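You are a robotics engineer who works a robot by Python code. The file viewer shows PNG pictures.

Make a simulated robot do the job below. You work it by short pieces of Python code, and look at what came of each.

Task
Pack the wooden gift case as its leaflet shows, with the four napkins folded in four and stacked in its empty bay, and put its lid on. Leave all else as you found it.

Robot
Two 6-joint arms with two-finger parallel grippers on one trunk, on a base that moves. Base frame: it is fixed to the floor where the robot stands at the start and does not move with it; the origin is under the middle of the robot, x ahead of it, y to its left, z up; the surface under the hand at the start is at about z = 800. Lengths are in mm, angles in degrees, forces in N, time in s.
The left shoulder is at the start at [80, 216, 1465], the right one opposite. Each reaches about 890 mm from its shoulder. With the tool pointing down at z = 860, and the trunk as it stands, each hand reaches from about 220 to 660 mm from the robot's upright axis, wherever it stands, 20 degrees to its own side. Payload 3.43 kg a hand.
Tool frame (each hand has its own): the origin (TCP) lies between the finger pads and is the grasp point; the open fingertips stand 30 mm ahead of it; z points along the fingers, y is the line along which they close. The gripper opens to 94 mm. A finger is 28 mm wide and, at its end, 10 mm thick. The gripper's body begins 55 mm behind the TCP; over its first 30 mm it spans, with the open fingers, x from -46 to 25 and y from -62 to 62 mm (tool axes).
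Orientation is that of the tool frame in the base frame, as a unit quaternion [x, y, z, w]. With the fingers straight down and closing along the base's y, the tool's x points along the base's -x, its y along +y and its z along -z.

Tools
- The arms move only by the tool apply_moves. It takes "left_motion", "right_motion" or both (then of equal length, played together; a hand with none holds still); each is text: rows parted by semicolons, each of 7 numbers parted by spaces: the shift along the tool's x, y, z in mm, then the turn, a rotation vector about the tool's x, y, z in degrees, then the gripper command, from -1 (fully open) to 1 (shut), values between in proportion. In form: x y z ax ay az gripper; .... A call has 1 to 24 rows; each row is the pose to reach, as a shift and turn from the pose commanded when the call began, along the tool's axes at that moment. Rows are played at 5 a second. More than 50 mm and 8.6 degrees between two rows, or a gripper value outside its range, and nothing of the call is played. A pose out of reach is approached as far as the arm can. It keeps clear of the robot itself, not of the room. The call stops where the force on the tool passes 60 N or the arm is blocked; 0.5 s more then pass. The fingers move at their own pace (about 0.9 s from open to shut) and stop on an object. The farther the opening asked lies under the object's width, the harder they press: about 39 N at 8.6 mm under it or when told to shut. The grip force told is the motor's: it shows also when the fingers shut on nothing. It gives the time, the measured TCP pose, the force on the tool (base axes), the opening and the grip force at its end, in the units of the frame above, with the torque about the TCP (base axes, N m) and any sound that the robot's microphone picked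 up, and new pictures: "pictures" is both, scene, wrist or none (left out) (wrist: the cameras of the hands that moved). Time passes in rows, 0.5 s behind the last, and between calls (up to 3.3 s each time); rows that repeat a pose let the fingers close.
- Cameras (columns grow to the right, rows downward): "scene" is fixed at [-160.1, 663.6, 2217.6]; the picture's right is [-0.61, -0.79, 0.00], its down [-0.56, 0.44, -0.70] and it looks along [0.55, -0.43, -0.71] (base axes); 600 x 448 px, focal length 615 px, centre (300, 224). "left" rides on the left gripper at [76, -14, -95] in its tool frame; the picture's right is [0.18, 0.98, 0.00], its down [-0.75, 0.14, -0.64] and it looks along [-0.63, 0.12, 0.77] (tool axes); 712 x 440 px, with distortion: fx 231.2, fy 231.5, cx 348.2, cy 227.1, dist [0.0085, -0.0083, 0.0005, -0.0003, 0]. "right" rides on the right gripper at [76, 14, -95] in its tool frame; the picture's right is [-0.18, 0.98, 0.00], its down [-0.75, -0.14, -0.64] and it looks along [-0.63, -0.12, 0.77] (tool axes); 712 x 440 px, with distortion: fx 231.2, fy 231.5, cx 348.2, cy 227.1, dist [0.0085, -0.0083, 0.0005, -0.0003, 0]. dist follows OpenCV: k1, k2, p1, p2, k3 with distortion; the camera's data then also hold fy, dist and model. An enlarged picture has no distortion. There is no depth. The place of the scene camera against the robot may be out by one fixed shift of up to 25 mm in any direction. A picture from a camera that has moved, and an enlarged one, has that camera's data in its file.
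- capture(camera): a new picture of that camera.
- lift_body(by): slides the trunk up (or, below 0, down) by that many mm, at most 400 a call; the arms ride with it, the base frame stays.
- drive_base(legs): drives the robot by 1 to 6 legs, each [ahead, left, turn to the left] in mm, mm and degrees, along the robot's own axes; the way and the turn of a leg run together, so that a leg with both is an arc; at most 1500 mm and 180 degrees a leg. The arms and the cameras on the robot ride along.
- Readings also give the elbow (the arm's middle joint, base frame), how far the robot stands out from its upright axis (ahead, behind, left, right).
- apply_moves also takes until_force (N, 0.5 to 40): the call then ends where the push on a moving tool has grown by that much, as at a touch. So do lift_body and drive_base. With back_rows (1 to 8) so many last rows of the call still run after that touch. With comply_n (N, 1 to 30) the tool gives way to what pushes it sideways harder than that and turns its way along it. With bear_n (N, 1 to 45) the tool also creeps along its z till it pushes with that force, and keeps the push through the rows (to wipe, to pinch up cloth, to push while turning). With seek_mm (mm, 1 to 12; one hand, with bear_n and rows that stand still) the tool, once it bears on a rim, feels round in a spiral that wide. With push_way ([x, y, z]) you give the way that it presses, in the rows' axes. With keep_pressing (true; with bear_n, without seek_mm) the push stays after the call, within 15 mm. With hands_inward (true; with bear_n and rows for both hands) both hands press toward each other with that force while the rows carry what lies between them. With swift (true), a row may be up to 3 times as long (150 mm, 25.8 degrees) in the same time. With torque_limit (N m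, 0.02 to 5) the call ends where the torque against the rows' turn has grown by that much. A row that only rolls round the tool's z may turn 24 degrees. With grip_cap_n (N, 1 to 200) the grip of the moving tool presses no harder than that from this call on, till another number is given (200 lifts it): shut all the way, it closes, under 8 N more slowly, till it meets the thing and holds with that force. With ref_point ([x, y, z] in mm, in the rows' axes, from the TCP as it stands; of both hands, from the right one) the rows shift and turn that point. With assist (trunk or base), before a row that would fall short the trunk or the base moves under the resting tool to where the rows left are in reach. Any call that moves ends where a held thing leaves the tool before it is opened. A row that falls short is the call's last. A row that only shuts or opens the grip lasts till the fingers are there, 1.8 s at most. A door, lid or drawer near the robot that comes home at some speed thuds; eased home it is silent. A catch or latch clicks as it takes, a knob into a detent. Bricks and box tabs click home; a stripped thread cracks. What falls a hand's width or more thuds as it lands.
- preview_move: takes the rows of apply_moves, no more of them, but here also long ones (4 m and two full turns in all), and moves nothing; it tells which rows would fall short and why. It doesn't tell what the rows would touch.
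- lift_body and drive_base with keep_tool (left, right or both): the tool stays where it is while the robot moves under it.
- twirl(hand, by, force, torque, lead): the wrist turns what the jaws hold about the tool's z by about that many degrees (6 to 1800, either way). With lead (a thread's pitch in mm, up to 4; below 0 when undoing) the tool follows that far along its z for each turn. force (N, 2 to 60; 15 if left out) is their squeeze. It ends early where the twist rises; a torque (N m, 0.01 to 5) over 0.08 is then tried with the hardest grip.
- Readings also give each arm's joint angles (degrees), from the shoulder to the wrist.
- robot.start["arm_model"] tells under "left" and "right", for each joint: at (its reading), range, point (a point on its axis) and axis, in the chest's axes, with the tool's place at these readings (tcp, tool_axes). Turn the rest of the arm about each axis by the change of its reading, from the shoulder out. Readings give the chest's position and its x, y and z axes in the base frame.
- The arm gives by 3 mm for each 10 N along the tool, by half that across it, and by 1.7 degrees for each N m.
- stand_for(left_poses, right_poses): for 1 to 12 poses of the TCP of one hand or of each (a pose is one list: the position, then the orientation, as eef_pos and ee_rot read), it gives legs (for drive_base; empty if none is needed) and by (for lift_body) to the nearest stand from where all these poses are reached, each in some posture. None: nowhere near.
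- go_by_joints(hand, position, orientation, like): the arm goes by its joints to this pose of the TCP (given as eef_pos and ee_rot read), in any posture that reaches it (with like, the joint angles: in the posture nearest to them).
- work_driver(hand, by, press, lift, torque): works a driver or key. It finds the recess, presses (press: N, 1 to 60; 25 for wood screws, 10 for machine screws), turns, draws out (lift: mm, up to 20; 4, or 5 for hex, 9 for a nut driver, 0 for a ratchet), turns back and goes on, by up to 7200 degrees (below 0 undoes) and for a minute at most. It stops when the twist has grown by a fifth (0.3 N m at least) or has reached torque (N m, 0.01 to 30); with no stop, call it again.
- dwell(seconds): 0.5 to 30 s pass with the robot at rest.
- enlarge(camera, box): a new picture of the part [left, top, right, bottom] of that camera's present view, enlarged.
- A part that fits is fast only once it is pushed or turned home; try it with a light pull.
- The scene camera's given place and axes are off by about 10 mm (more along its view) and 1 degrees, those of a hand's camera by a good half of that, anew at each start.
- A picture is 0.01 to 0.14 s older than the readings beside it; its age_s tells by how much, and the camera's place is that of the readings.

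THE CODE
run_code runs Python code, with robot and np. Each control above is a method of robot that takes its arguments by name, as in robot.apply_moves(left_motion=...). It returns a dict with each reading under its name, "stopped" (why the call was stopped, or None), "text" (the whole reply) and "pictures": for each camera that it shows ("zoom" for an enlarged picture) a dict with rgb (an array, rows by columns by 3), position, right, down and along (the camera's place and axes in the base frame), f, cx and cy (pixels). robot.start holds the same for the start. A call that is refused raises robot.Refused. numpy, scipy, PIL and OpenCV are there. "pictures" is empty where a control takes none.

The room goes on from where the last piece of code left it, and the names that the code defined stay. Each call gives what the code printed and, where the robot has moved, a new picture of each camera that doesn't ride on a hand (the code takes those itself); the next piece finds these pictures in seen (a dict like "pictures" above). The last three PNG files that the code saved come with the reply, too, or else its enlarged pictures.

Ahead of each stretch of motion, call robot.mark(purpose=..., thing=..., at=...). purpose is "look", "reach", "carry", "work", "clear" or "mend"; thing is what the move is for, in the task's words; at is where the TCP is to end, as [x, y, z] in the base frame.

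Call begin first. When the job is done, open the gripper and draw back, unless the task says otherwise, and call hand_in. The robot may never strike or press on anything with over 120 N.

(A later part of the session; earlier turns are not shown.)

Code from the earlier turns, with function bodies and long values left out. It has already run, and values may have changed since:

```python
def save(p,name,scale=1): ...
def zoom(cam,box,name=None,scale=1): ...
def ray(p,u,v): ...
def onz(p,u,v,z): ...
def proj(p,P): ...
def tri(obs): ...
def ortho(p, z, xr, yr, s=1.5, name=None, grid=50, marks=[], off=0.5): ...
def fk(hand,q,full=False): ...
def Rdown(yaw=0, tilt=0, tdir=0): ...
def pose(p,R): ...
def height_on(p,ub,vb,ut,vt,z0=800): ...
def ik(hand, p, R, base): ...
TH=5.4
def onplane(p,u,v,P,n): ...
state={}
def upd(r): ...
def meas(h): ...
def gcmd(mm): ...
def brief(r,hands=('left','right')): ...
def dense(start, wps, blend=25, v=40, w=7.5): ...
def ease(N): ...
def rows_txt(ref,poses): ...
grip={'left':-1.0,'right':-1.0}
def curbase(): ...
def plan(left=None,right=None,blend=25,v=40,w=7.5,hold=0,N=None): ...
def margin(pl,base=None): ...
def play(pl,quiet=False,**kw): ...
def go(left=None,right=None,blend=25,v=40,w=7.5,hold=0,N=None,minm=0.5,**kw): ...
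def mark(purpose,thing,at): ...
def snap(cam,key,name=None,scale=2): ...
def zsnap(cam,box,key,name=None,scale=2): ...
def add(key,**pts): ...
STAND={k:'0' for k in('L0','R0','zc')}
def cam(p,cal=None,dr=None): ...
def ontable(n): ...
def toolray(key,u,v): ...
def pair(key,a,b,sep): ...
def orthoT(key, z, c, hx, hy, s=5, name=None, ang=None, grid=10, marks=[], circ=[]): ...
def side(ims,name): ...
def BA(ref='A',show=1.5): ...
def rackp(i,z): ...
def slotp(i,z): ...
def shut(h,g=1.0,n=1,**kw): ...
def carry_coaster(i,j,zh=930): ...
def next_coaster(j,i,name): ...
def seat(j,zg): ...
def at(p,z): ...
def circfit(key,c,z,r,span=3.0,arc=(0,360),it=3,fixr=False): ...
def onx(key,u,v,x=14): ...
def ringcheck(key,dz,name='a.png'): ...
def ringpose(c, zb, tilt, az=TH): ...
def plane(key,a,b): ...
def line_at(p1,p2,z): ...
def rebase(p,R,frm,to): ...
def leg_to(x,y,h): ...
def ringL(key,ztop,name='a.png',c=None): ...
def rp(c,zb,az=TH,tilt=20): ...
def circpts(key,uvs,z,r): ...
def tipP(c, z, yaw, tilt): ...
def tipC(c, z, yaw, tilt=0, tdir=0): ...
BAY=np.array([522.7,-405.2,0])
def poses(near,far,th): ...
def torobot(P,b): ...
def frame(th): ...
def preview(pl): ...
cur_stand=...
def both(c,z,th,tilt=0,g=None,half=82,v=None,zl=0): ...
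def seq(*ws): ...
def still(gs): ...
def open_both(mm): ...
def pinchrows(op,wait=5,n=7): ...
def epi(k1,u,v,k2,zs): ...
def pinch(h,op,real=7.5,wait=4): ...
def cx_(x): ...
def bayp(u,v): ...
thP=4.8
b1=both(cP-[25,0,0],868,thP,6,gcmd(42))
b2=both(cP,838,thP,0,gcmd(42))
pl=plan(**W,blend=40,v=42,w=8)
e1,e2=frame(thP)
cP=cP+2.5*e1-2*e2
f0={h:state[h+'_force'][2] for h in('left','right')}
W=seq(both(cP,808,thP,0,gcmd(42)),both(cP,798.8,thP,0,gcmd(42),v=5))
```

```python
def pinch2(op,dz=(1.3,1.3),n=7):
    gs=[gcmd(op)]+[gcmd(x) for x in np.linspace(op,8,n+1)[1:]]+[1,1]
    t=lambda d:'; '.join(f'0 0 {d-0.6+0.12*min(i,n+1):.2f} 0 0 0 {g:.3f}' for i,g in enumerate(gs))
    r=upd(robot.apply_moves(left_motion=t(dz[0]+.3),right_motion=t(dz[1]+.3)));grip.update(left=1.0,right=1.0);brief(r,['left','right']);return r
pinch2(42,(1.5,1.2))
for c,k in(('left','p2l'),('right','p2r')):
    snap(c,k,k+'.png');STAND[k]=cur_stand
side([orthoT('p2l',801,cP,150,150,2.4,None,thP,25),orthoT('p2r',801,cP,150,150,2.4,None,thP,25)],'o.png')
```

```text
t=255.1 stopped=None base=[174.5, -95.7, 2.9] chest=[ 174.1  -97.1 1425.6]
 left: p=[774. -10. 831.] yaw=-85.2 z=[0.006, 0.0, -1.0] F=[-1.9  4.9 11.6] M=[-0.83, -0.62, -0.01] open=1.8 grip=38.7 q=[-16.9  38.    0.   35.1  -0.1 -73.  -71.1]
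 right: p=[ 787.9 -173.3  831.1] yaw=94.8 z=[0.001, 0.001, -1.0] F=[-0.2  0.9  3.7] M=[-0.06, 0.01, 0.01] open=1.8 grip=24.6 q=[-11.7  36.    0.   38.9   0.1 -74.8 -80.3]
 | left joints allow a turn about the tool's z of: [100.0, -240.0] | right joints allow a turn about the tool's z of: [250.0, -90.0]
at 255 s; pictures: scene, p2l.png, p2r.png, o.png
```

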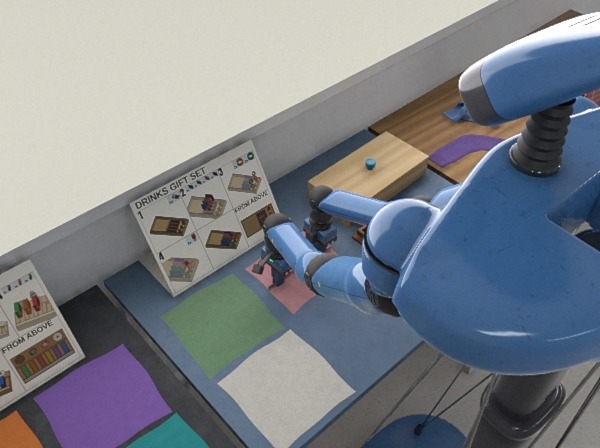

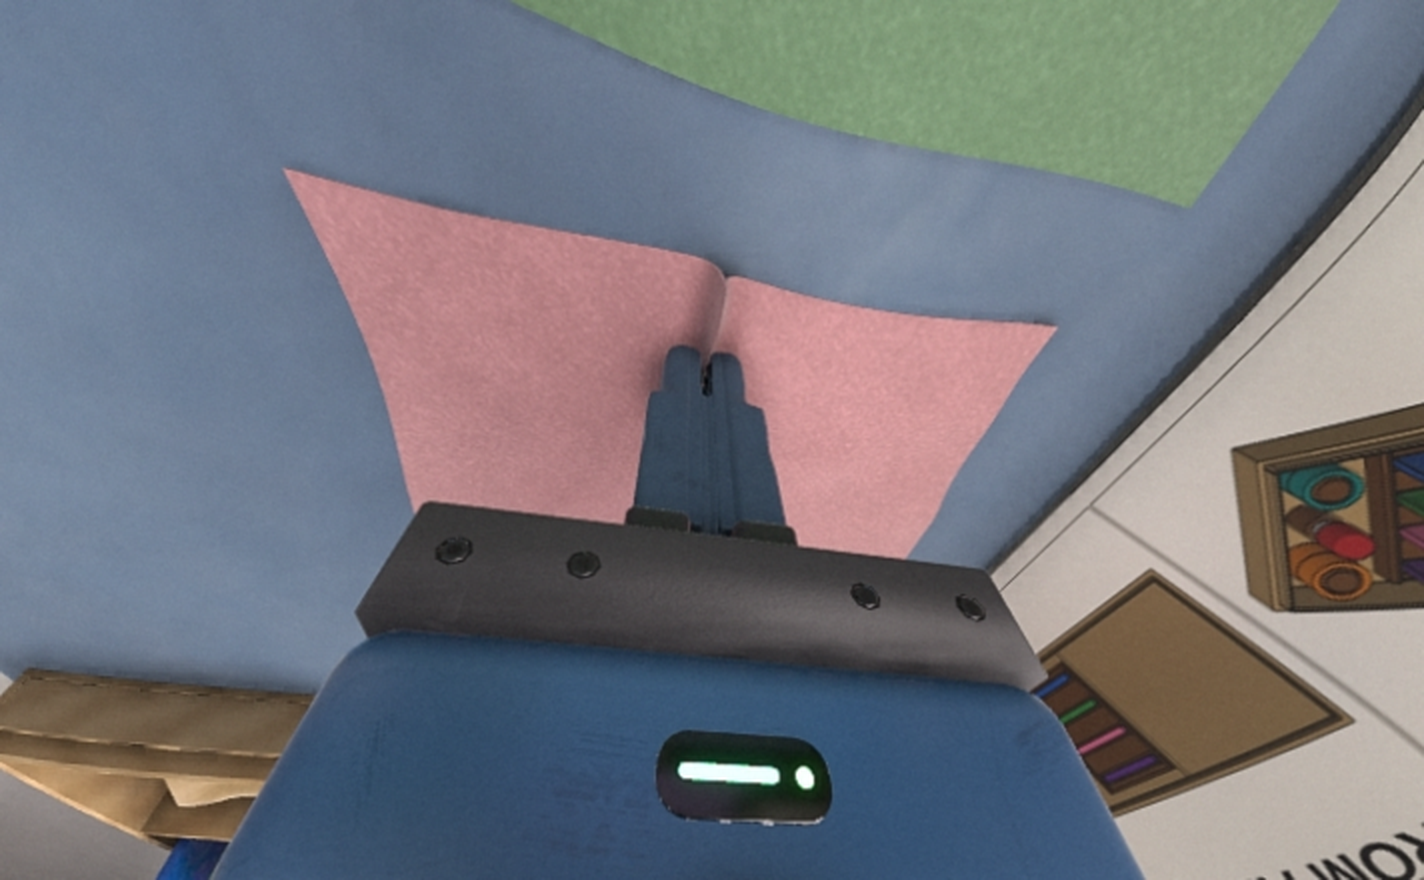

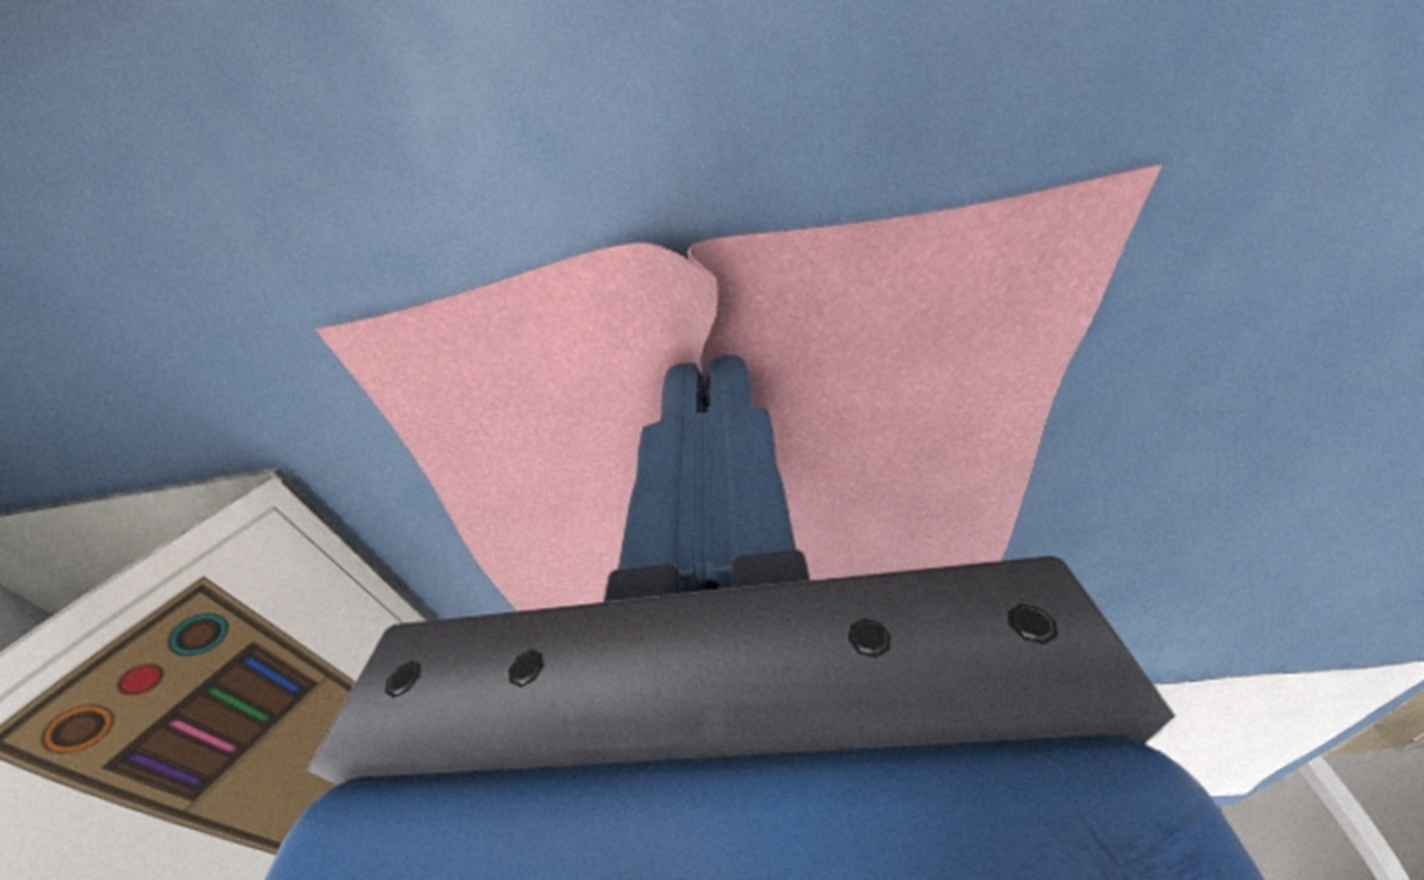

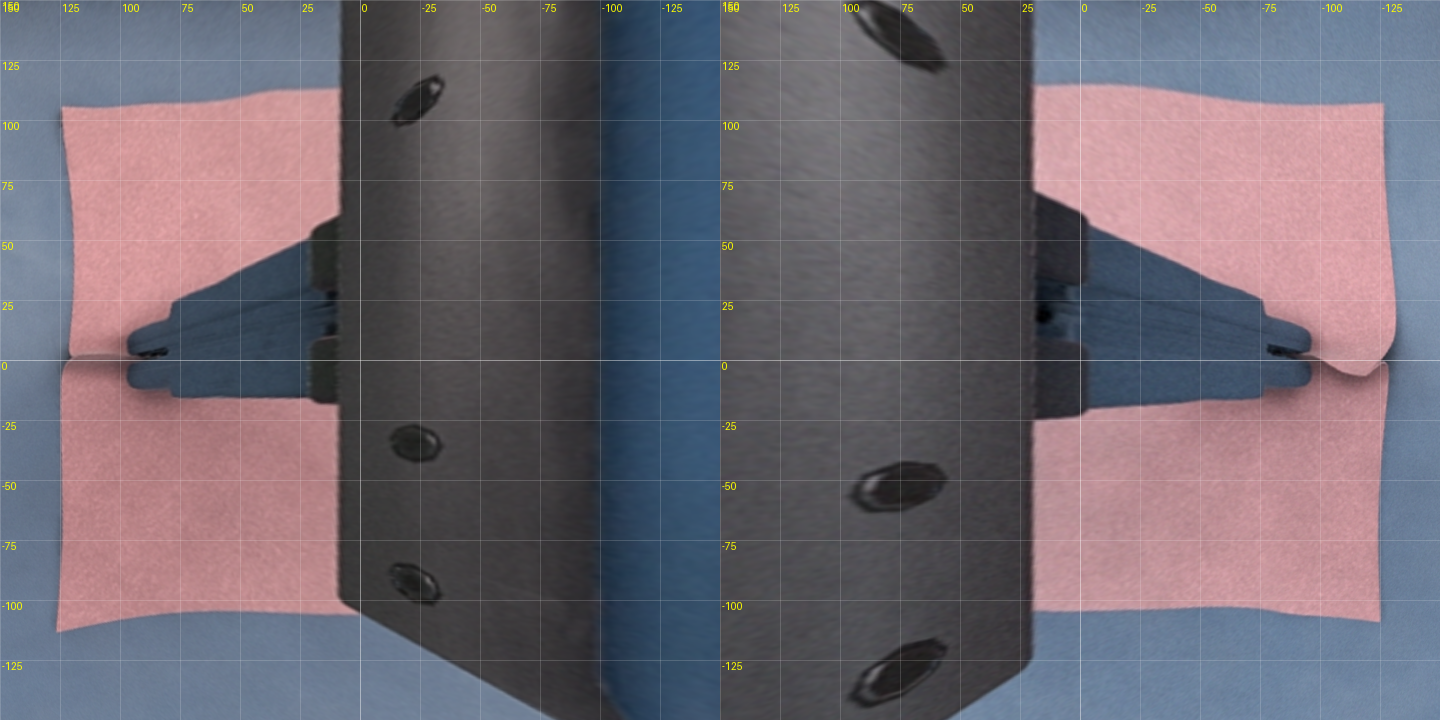

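```python
W=seq(both(cP-3*e1,870,thP,0,1),both(cP-10*e1,926,thP,3,1),both(cP-65*e1,903,thP,10,1),both(cP-128*e1,858,thP,20,1),both(cP-185*e1,812,thP,28,1,v=18))
pl=plan(**W,blend=18,v=26);print(len(pl['right']),margin(pl))
if preview(pl):
    mark('work','pink napkin',W['right'][-1][0])
    play(pl)
    for c,k in(('left','p3l'),('right','p3r')):
        snap(c,k,k+'.png');STAND[k]=cur_stand
    c_=cP-140*e1
    side([orthoT('p3l',802,c_,100,150,2.4,None,thP,25),orthoT('p3r',802,c_,100,150,2.4,None,thP,25)],'o.png')
```

```text
16 {'left': 6.9, 'right': 8.7}
preview: every row is in reach
t=259.3 stopped=None base=[174.5, -95.7, 2.9] chest=[ 175.4  -97.4 1425.6]
 left: p=[574.2 -28.  837.3] yaw=-85.0 z=[0.463, 0.039, -0.886] F=[-2.7  5.2  7.8] M=[-1.12, -0.03, -0.4] open=1.8 grip=38.3 q=[-36.8 -11.1   0.   99.9 -18.4 -67.6 -47.1]
 right: p=[ 588.3 -190.   834.8] yaw=94.6 z=[0.469, 0.037, -0.882] F=[ 2.1  0.7 -1.9] M=[-0.06, 0.28, -0.01] open=1.8 grip=24.8 q=[-23.4 -15.9   0.  103.3 -11.5 -61.5 -65.2]
 | left joints allow a turn about the tool's z of: [120.0, -220.0] | right joints allow a turn about the tool's z of: [230.0, -100.0]
at 259 s; pictures: scene, p3l.png, p3r.png, o.png
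```

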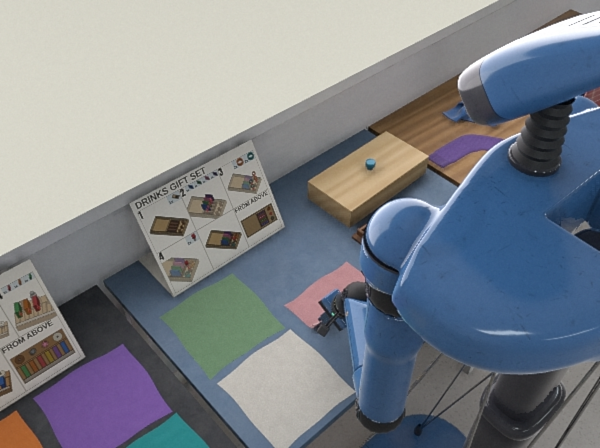

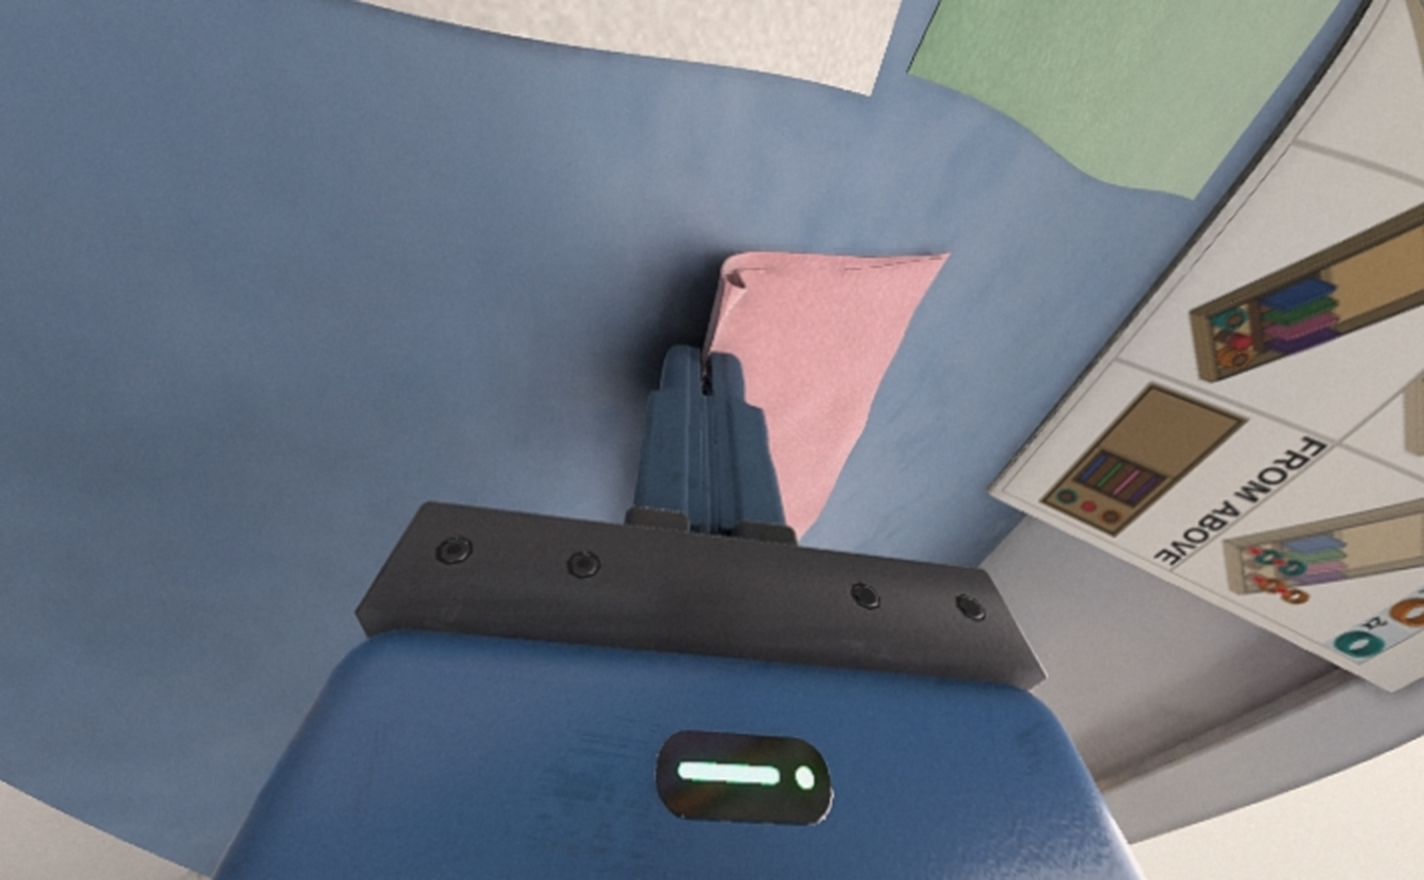

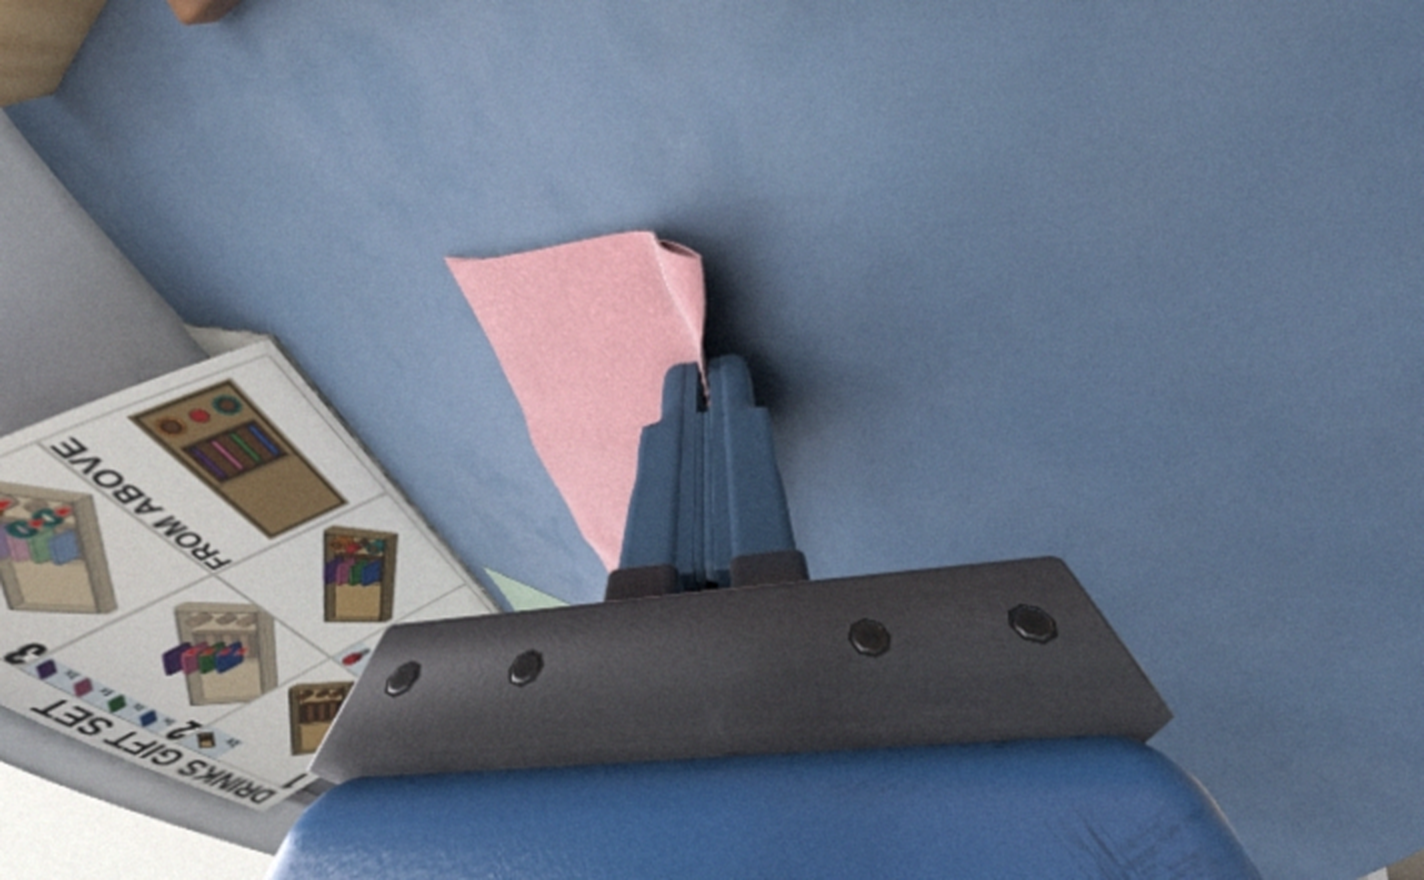

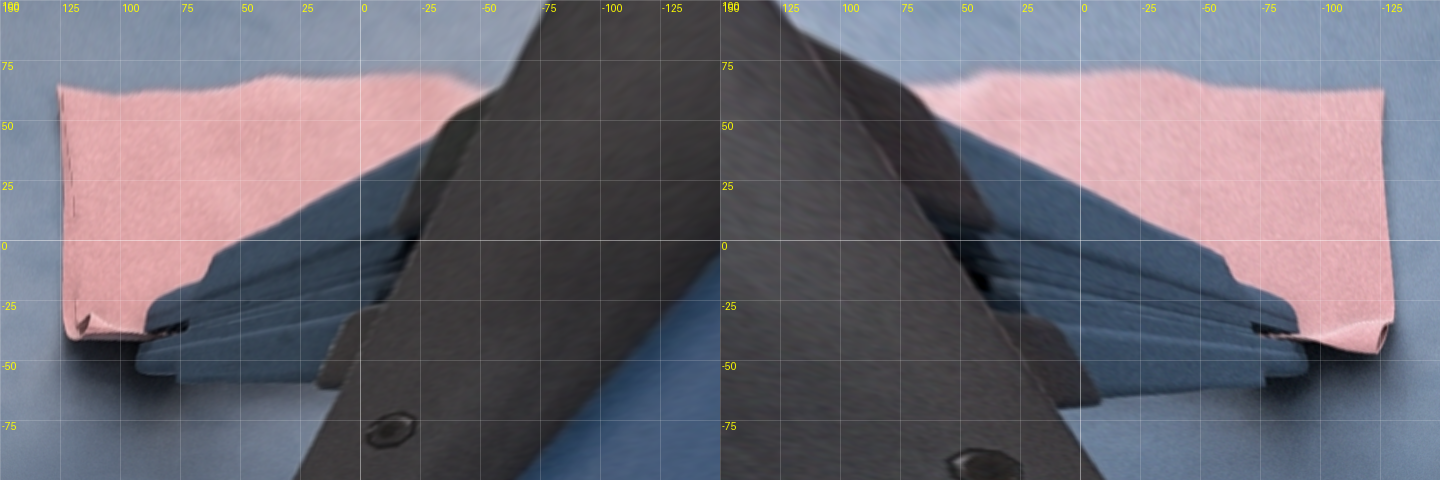

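```python
def release_rows(c,th,sg=-1,t0=28,z0=810):
    # sg: way in which the crease lies from the free edges (along e1)
    e1,e2=frame(th)
    st=[(2,z0+2,t0,16),(4,z0+4,t0,16),(11,z0+7,t0,16),(22,z0+14,t0*.95,16),(30,z0+30,t0*.8,20)]
    return seq(*[both(c+sg*d*e1,z,th,t,gcmd(o)) for d,z,t,o in st])
def cont(pl,left=None,right=None,**kw):
    # append a blended path that starts where pl ends
    fs={h:dense(pl[h][-1],wp,kw.get('blend',20),kw.get('v',38),kw.get('w',8)) for h,wp in(('left',left),('right',right)) if wp}
    N=int(np.ceil(max(c for f,c in fs.values())))+1
    out={h:list(pl[h]) for h in pl}
    for h in out: out[h]+=[fs[h][0](s) for s in ease(N)] if h in fs else [out[h][-1]]*N
    return out
cS=cP-139*e1;thS=thP
pl=release_rows(cP-187*e1,thP)
L=[(*tipC(cS-55*e1+110*e2,875,thP-90,10,-60),gcmd(30)),(*tipC(cS+165*e2,872,thP-90,25,thP-90),gcmd(40))]
Rr=[(*tipC(cS-55*e1-70*e2,872,thP+70,10,thP),gcmd(40)),(*tipC(cS-8*e1-8*e2,856,thP+8,0),gcmd(56)),(*tipC(cS,836,thP),gcmd(56))]
pl=cont(pl,L,Rr);print(len(pl['right']),margin(pl))
if preview(pl):
    mark('reach','pink napkin',Rr[-1][0])
    play(pl)
    for c,k in(('left','p4l'),('right','p4r')):
        snap(c,k,k+'.png');STAND[k]=cur_stand
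    side([orthoT('p4l',802,cS,100,150,2.4,None,thP,25),orthoT('p4r',802,cS,100,150,2.4,None,thP,25)],'o.png')
```

```text
18 {'left': 15.5, 'right': 15.5}
preview: every row is in reach
t=263.4 stopped=None base=[174.6, -95.7, 2.9] chest=[ 175.7  -97.3 1425.6]
 left: p=[627.6  74.1 899.3] yaw=-85.1 z=[0.035, -0.424, -0.905] F=[-0.6  3.   6.3] M=[-0.61, -0.26, -0.19] open=38.9 grip=0.0 q=[  3.    3.4   0.   96.7  25.4 -99.6 -86.6]
 right: p=[ 642.1 -102.9  865.8] yaw=5.0 z=[-0.004, -0.004, -1.0] F=[-0.9  0.9  1.7] M=[-0.21, -0.12, -0.06] open=55.9 grip=0.1 q=[-25.9  11.7   0.   83.6  -0.1 -95.6  23.7]
 | left joints allow a turn about the tool's z of: [80.0, -250.0] | right joints allow a turn about the tool's z of: [140.0, -190.0]
at 263 s; pictures: scene, p4l.png, p4r.png, o.png
```

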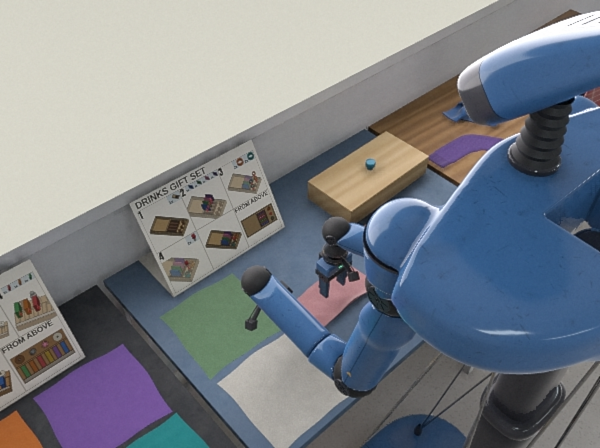

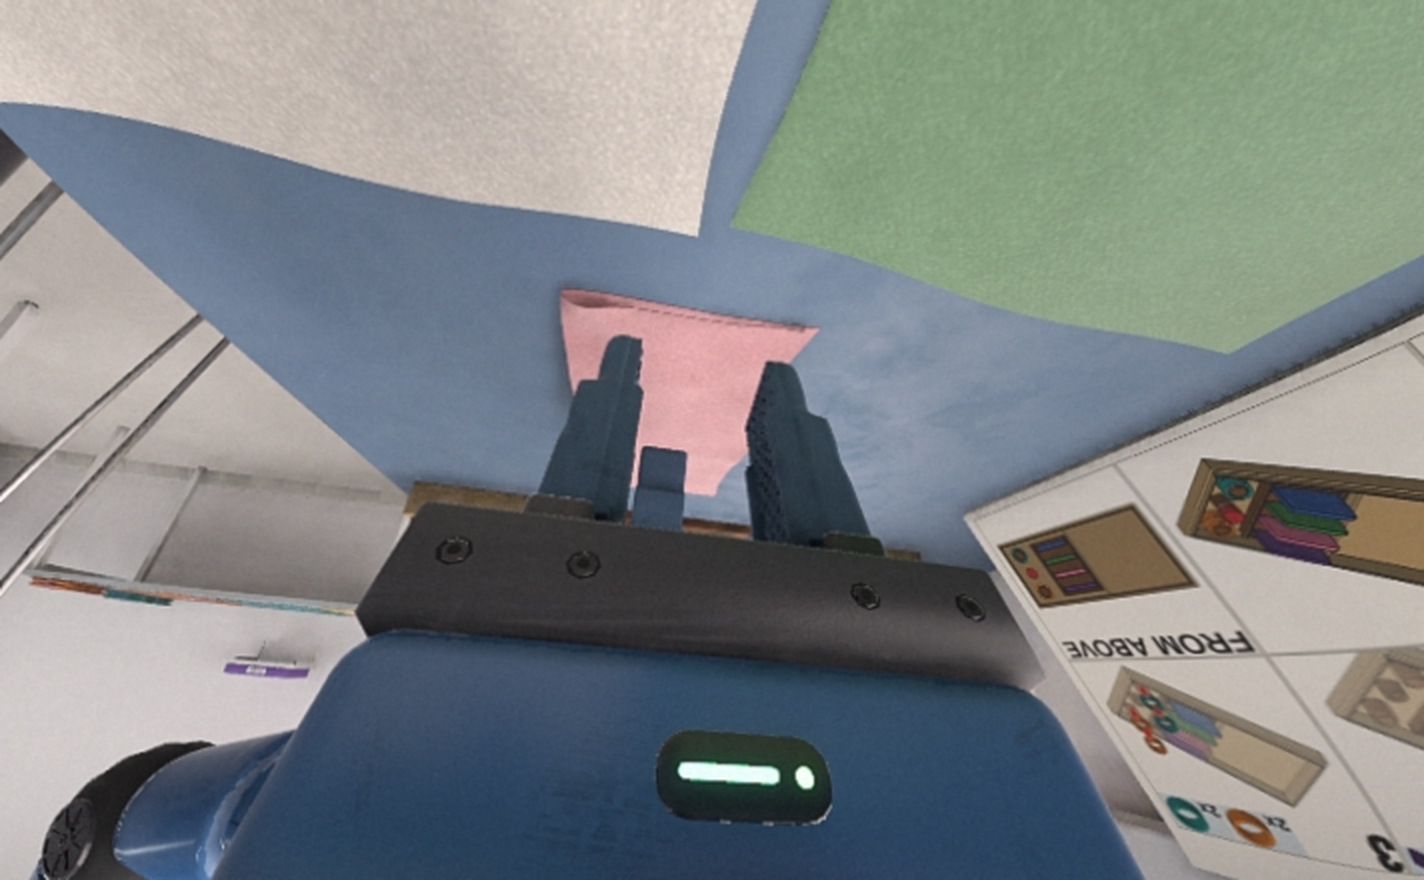

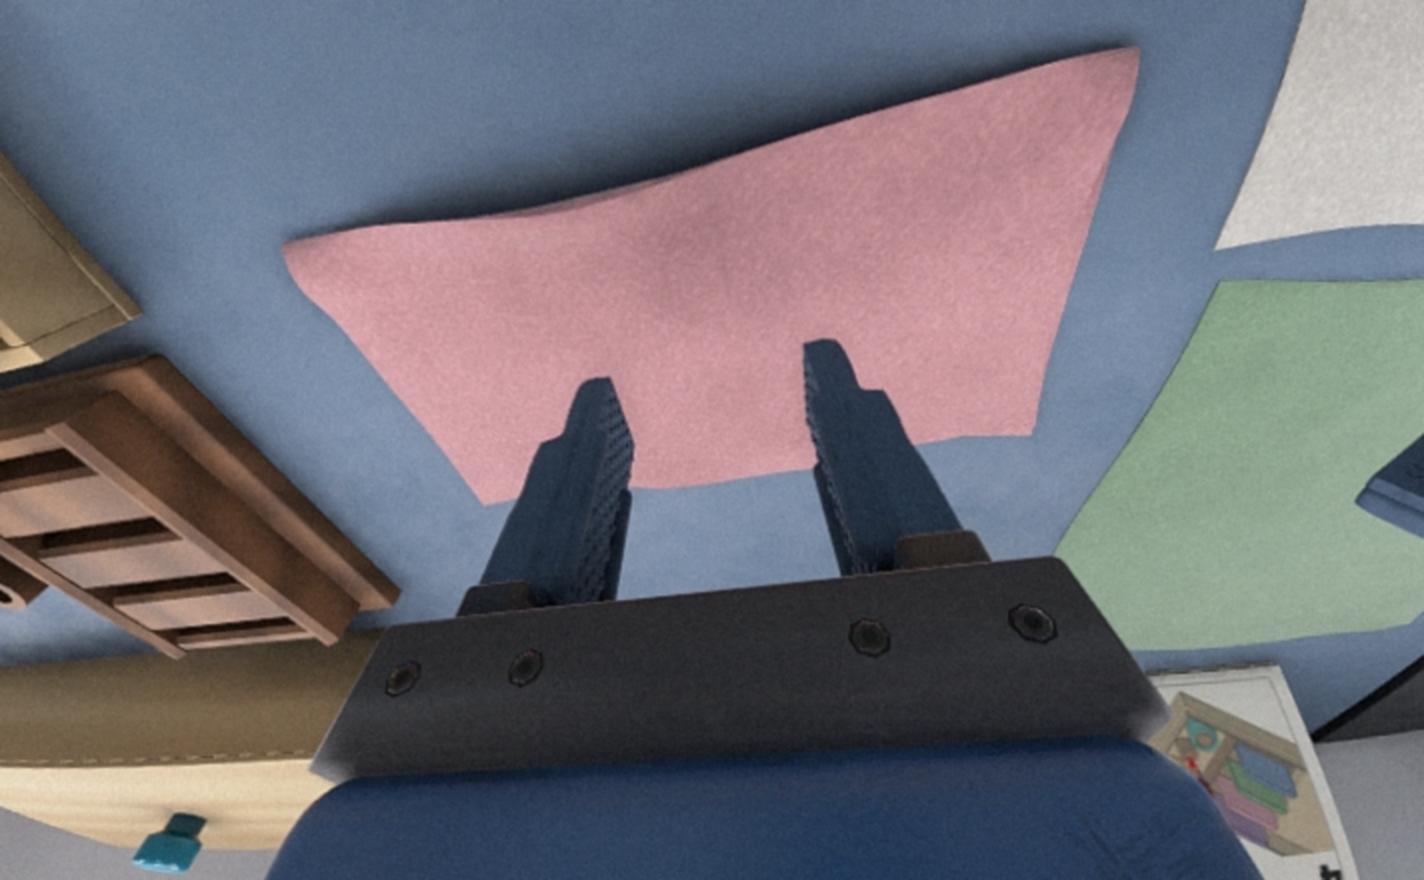

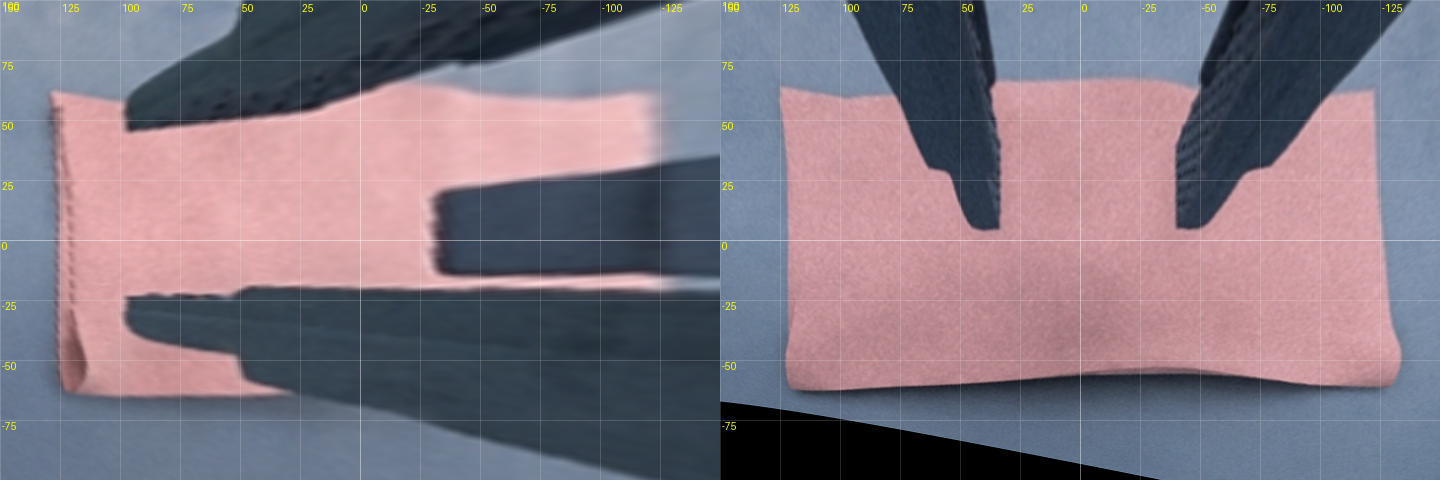

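```python
cS=cS-1*e2
mark('work','pink napkin',at(cS,831))
go(right=[(*tipC(cS,803,thS),gcmd(56))],v=20,quiet=True)
r=pinch('right',56,8.5,3)
for c,k in(('left','p5l'),('right','p5r')):
    snap(c,k,k+'.png' if c=='right' else None);STAND[k]=cur_stand
zsnap('left',[270,140,420,270],'p5lz','b.png',2)
side([orthoT('p5l',802,cS,100,150,2.4,None,thS,25),orthoT('p5r',802,cS,100,150,2.4,None,thS,25)],'o.png')
```

```text
t=272.9 stopped=None base=[174.5, -95.7, 2.9] chest=[ 174.8  -97.1 1425.6]
 right: p=[ 642.9 -104.5  831.5] yaw=4.6 z=[0.004, 0.008, -1.0] F=[-0.2  1.6  8.1] M=[-0.12, 0.15, -0.1] open=2.8 grip=17.6 q=[-25.4  11.9   0.   77.2   0.3 -88.7  23.7]
 | right joints allow a turn about the tool's z of: [140.0, -190.0]
at 273 s; pictures: scene, p5r.png, b.png, o.png
```

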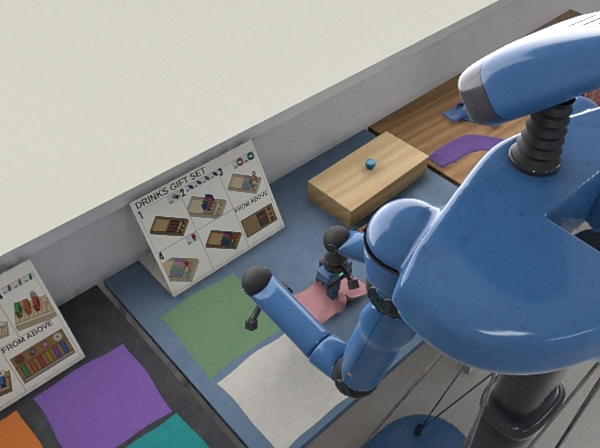

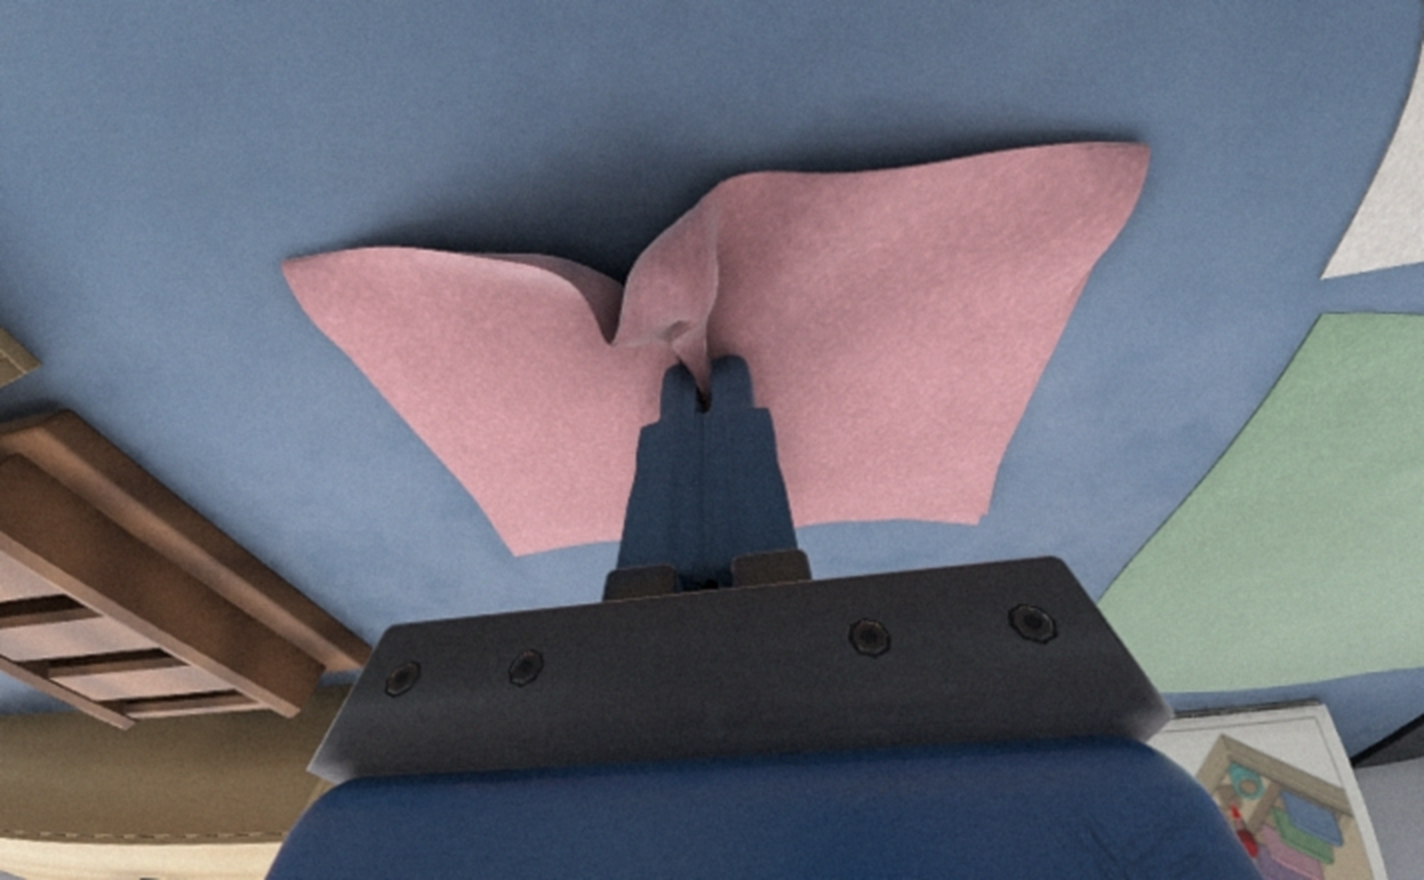

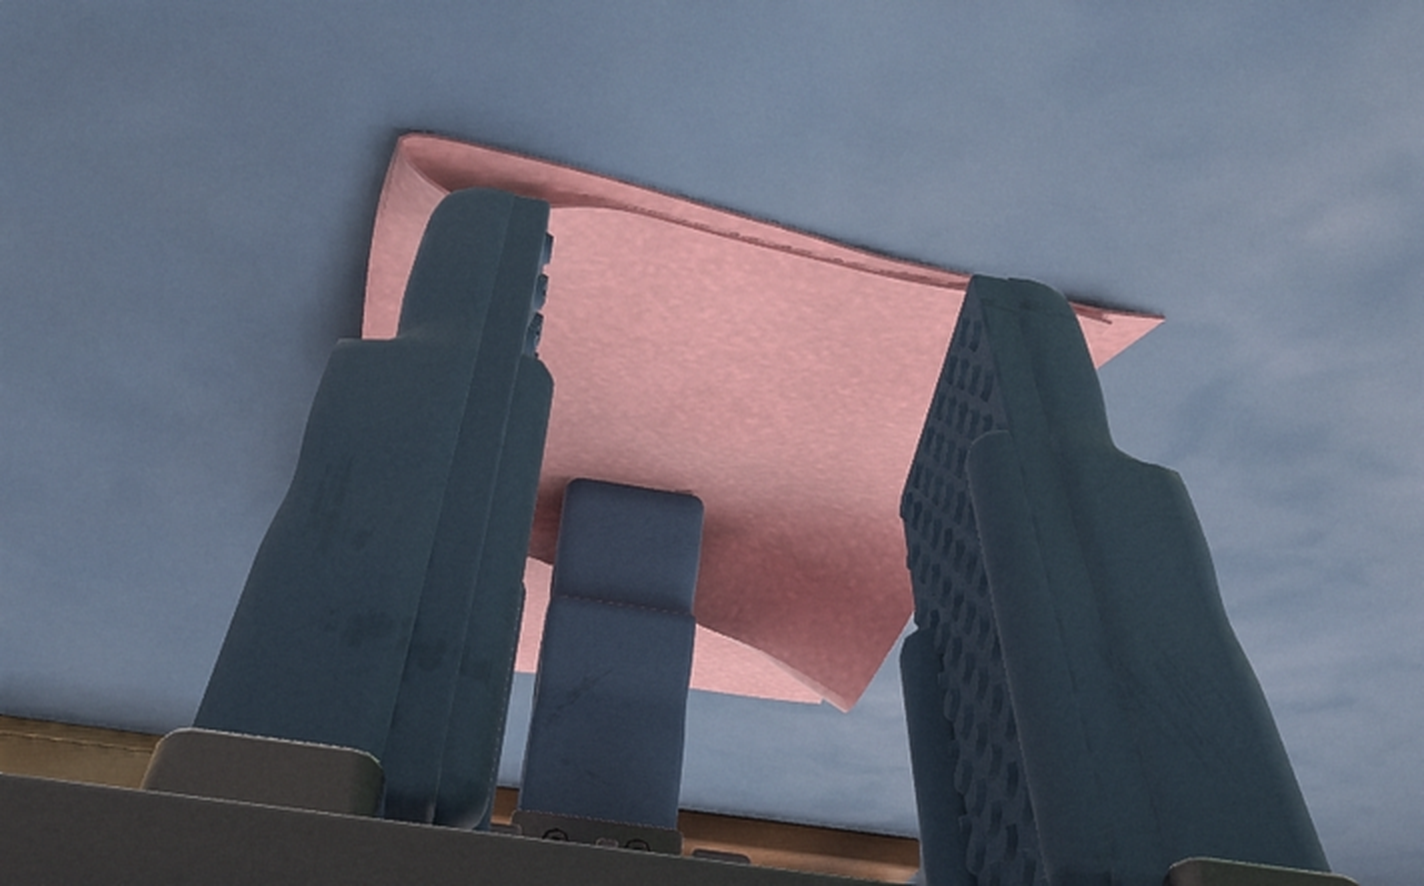

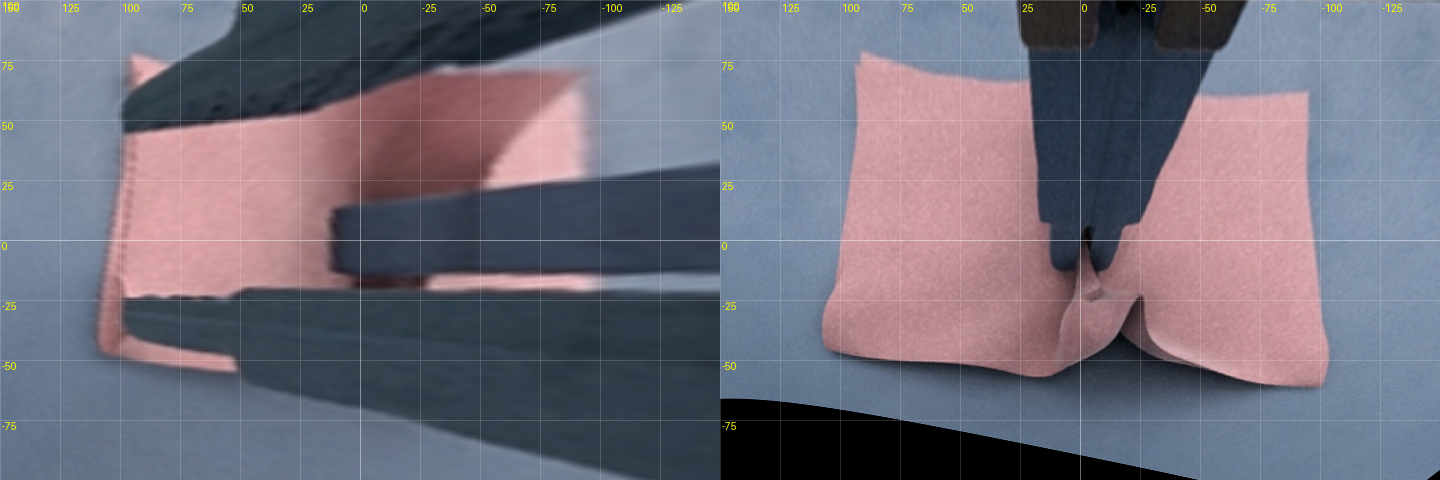

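```python
Rr=[(*tipC(cS,835,thS),1.0,14),(*tipC(cS+[-3,-3,0],918,thS,3,-10),1.0),(*tipC(bayp(-3,160),920,TH,3,-10),1.0)]
pl=plan(right=Rr,blend=22,v=28);print(len(pl['right']),margin(pl))
if preview(pl):
    mark('carry','pink napkin',tipC(bayp(-3,-40),828,TH)[0])
    play(pl)
    snap('right','p6r','p6r.png');STAND['p6r']=cur_stand
    zsnap('right',[270,40,450,280],'p6rz','a.png',2)
```

```text
14 {'right': 4.1}
preview: every row is in reach
t=276.1 stopped=None base=[174.5, -95.7, 2.9] chest=[ 175.4  -97.4 1425.6]
 right: p=[ 502.1 -246.   948.4] yaw=5.5 z=[0.05, -0.008, -0.999] F=[0.6 0.  0.2] M=[0.04, 0.2, -0.26] open=2.8 grip=17.7 q=[ -13.1  -17.5    0.   129.4   -1.3 -109.3    9.9]
 | right joints allow a turn about the tool's z of: [160.0, -180.0]
at 277 s; pictures: scene, p6r.png, a.png
```

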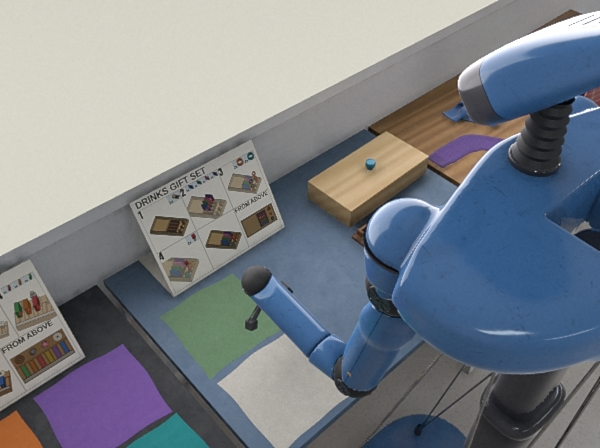

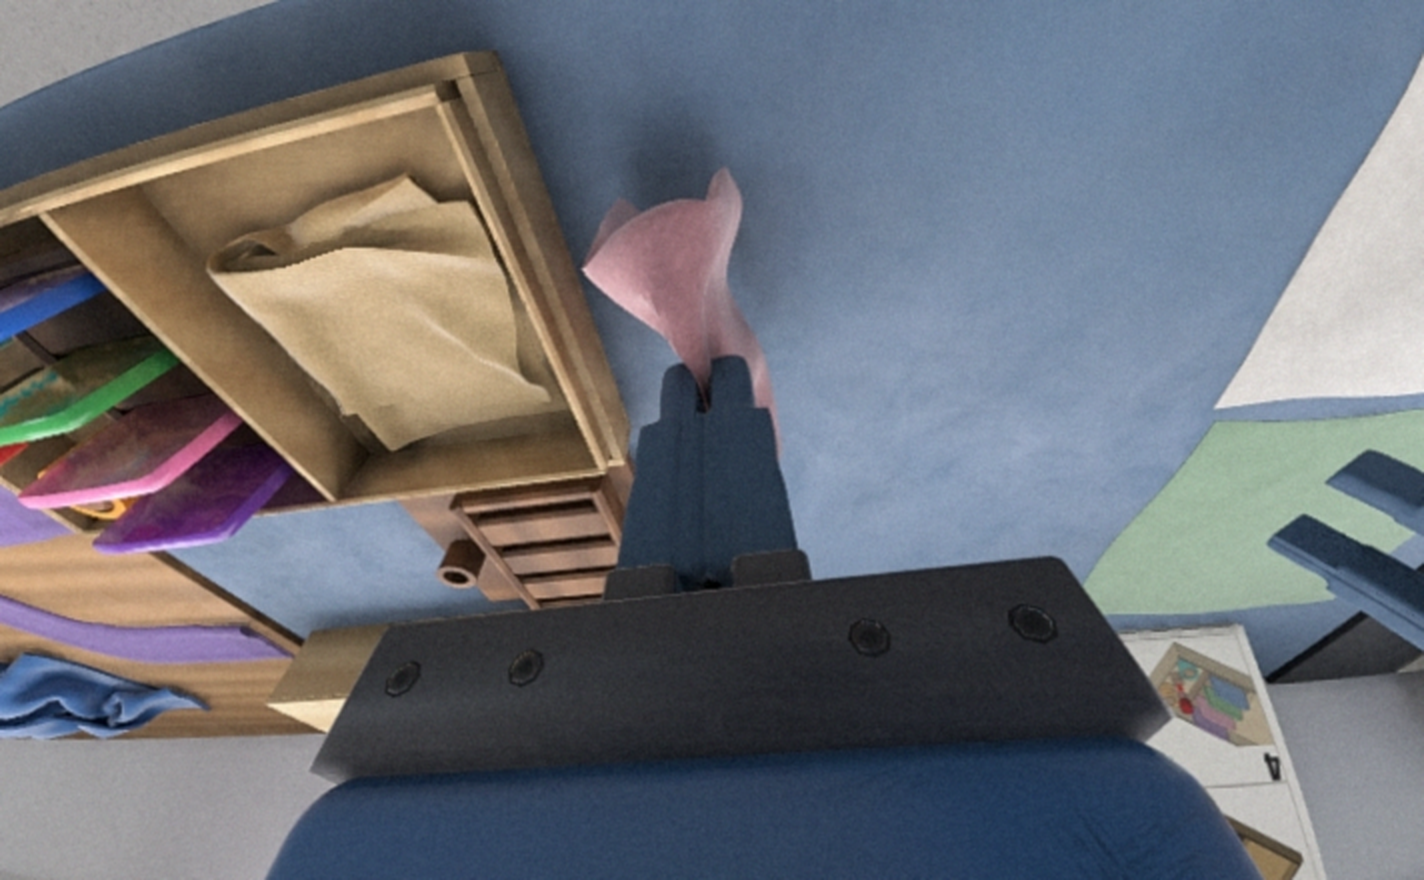

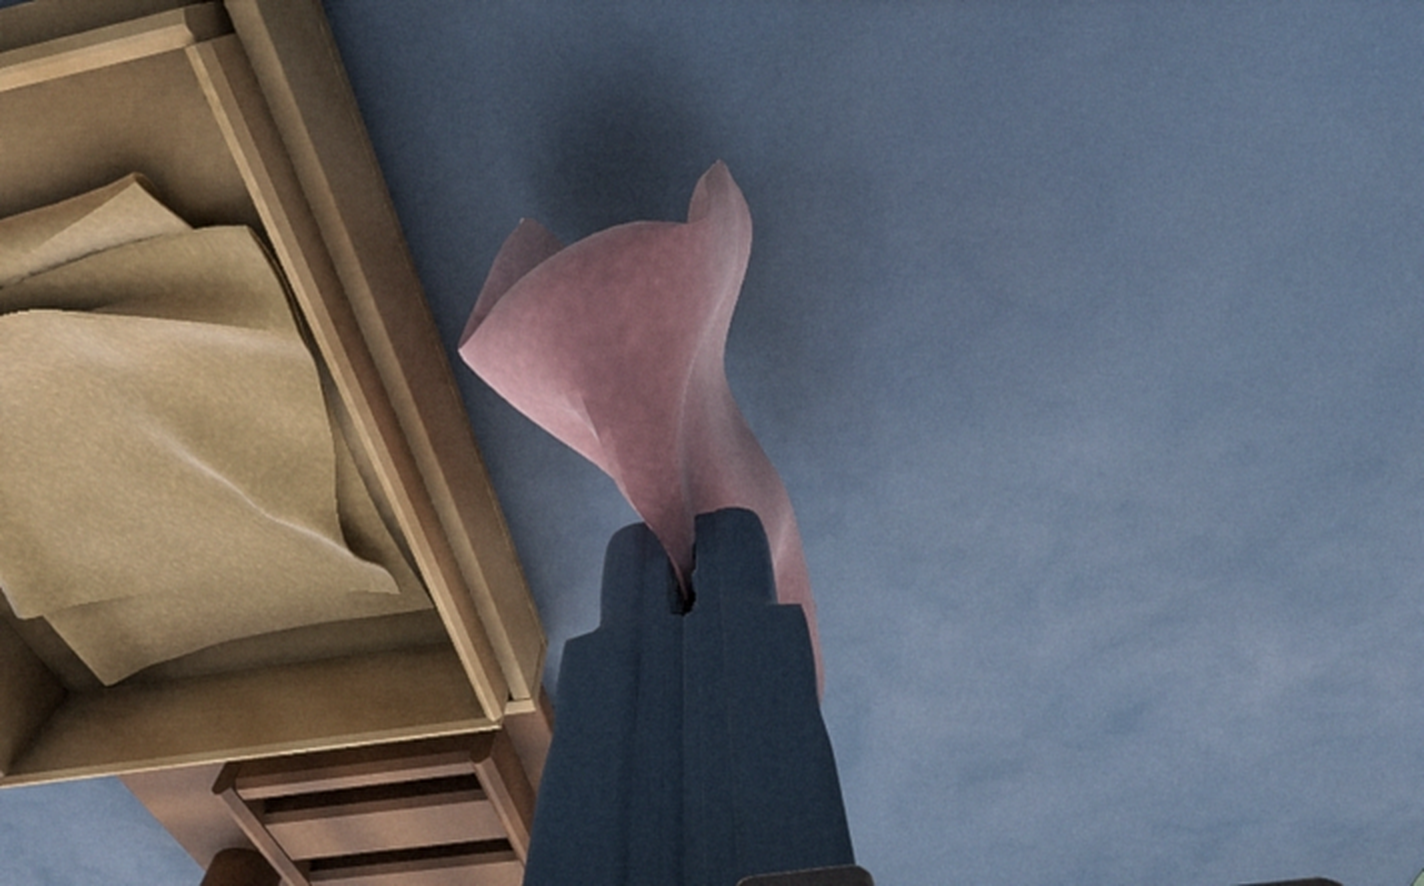

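```python
Rr=[(*tipC(bayp(-3,70),896,TH),1.0),(*tipC(bayp(-3,8),858,TH),1.0),(*tipC(bayp(-3,-40),830,TH),1.0,16)]
pl=plan(right=Rr,blend=25,v=24);print(len(pl['right']),margin(pl))
play(pl)
snap('right','p7r','p7r.png');STAND['p7r']=cur_stand
orthoT('p7r',818,BAY,110,130,3.5,'o.png',TH,20)
```

```text
12 {'right': 6.0}
t=279.3 stopped=None base=[174.5, -95.7, 2.9] chest=[ 175.6  -97.4 1425.6]
 right: p=[ 523.9 -446.2  860.6] yaw=5.5 z=[-0.004, -0.006, -1.0] F=[-1.1  0.7 -0.8] M=[0.01, 0.06, -0.12] open=2.8 grip=17.8 q=[ 30.6 -10.2   0.  107.4  -0.3 -97.2 -33.4]
 | right joints allow a turn about the tool's z of: [200.0, -140.0]
at 279 s; pictures: scene, p7r.png, o.png
```

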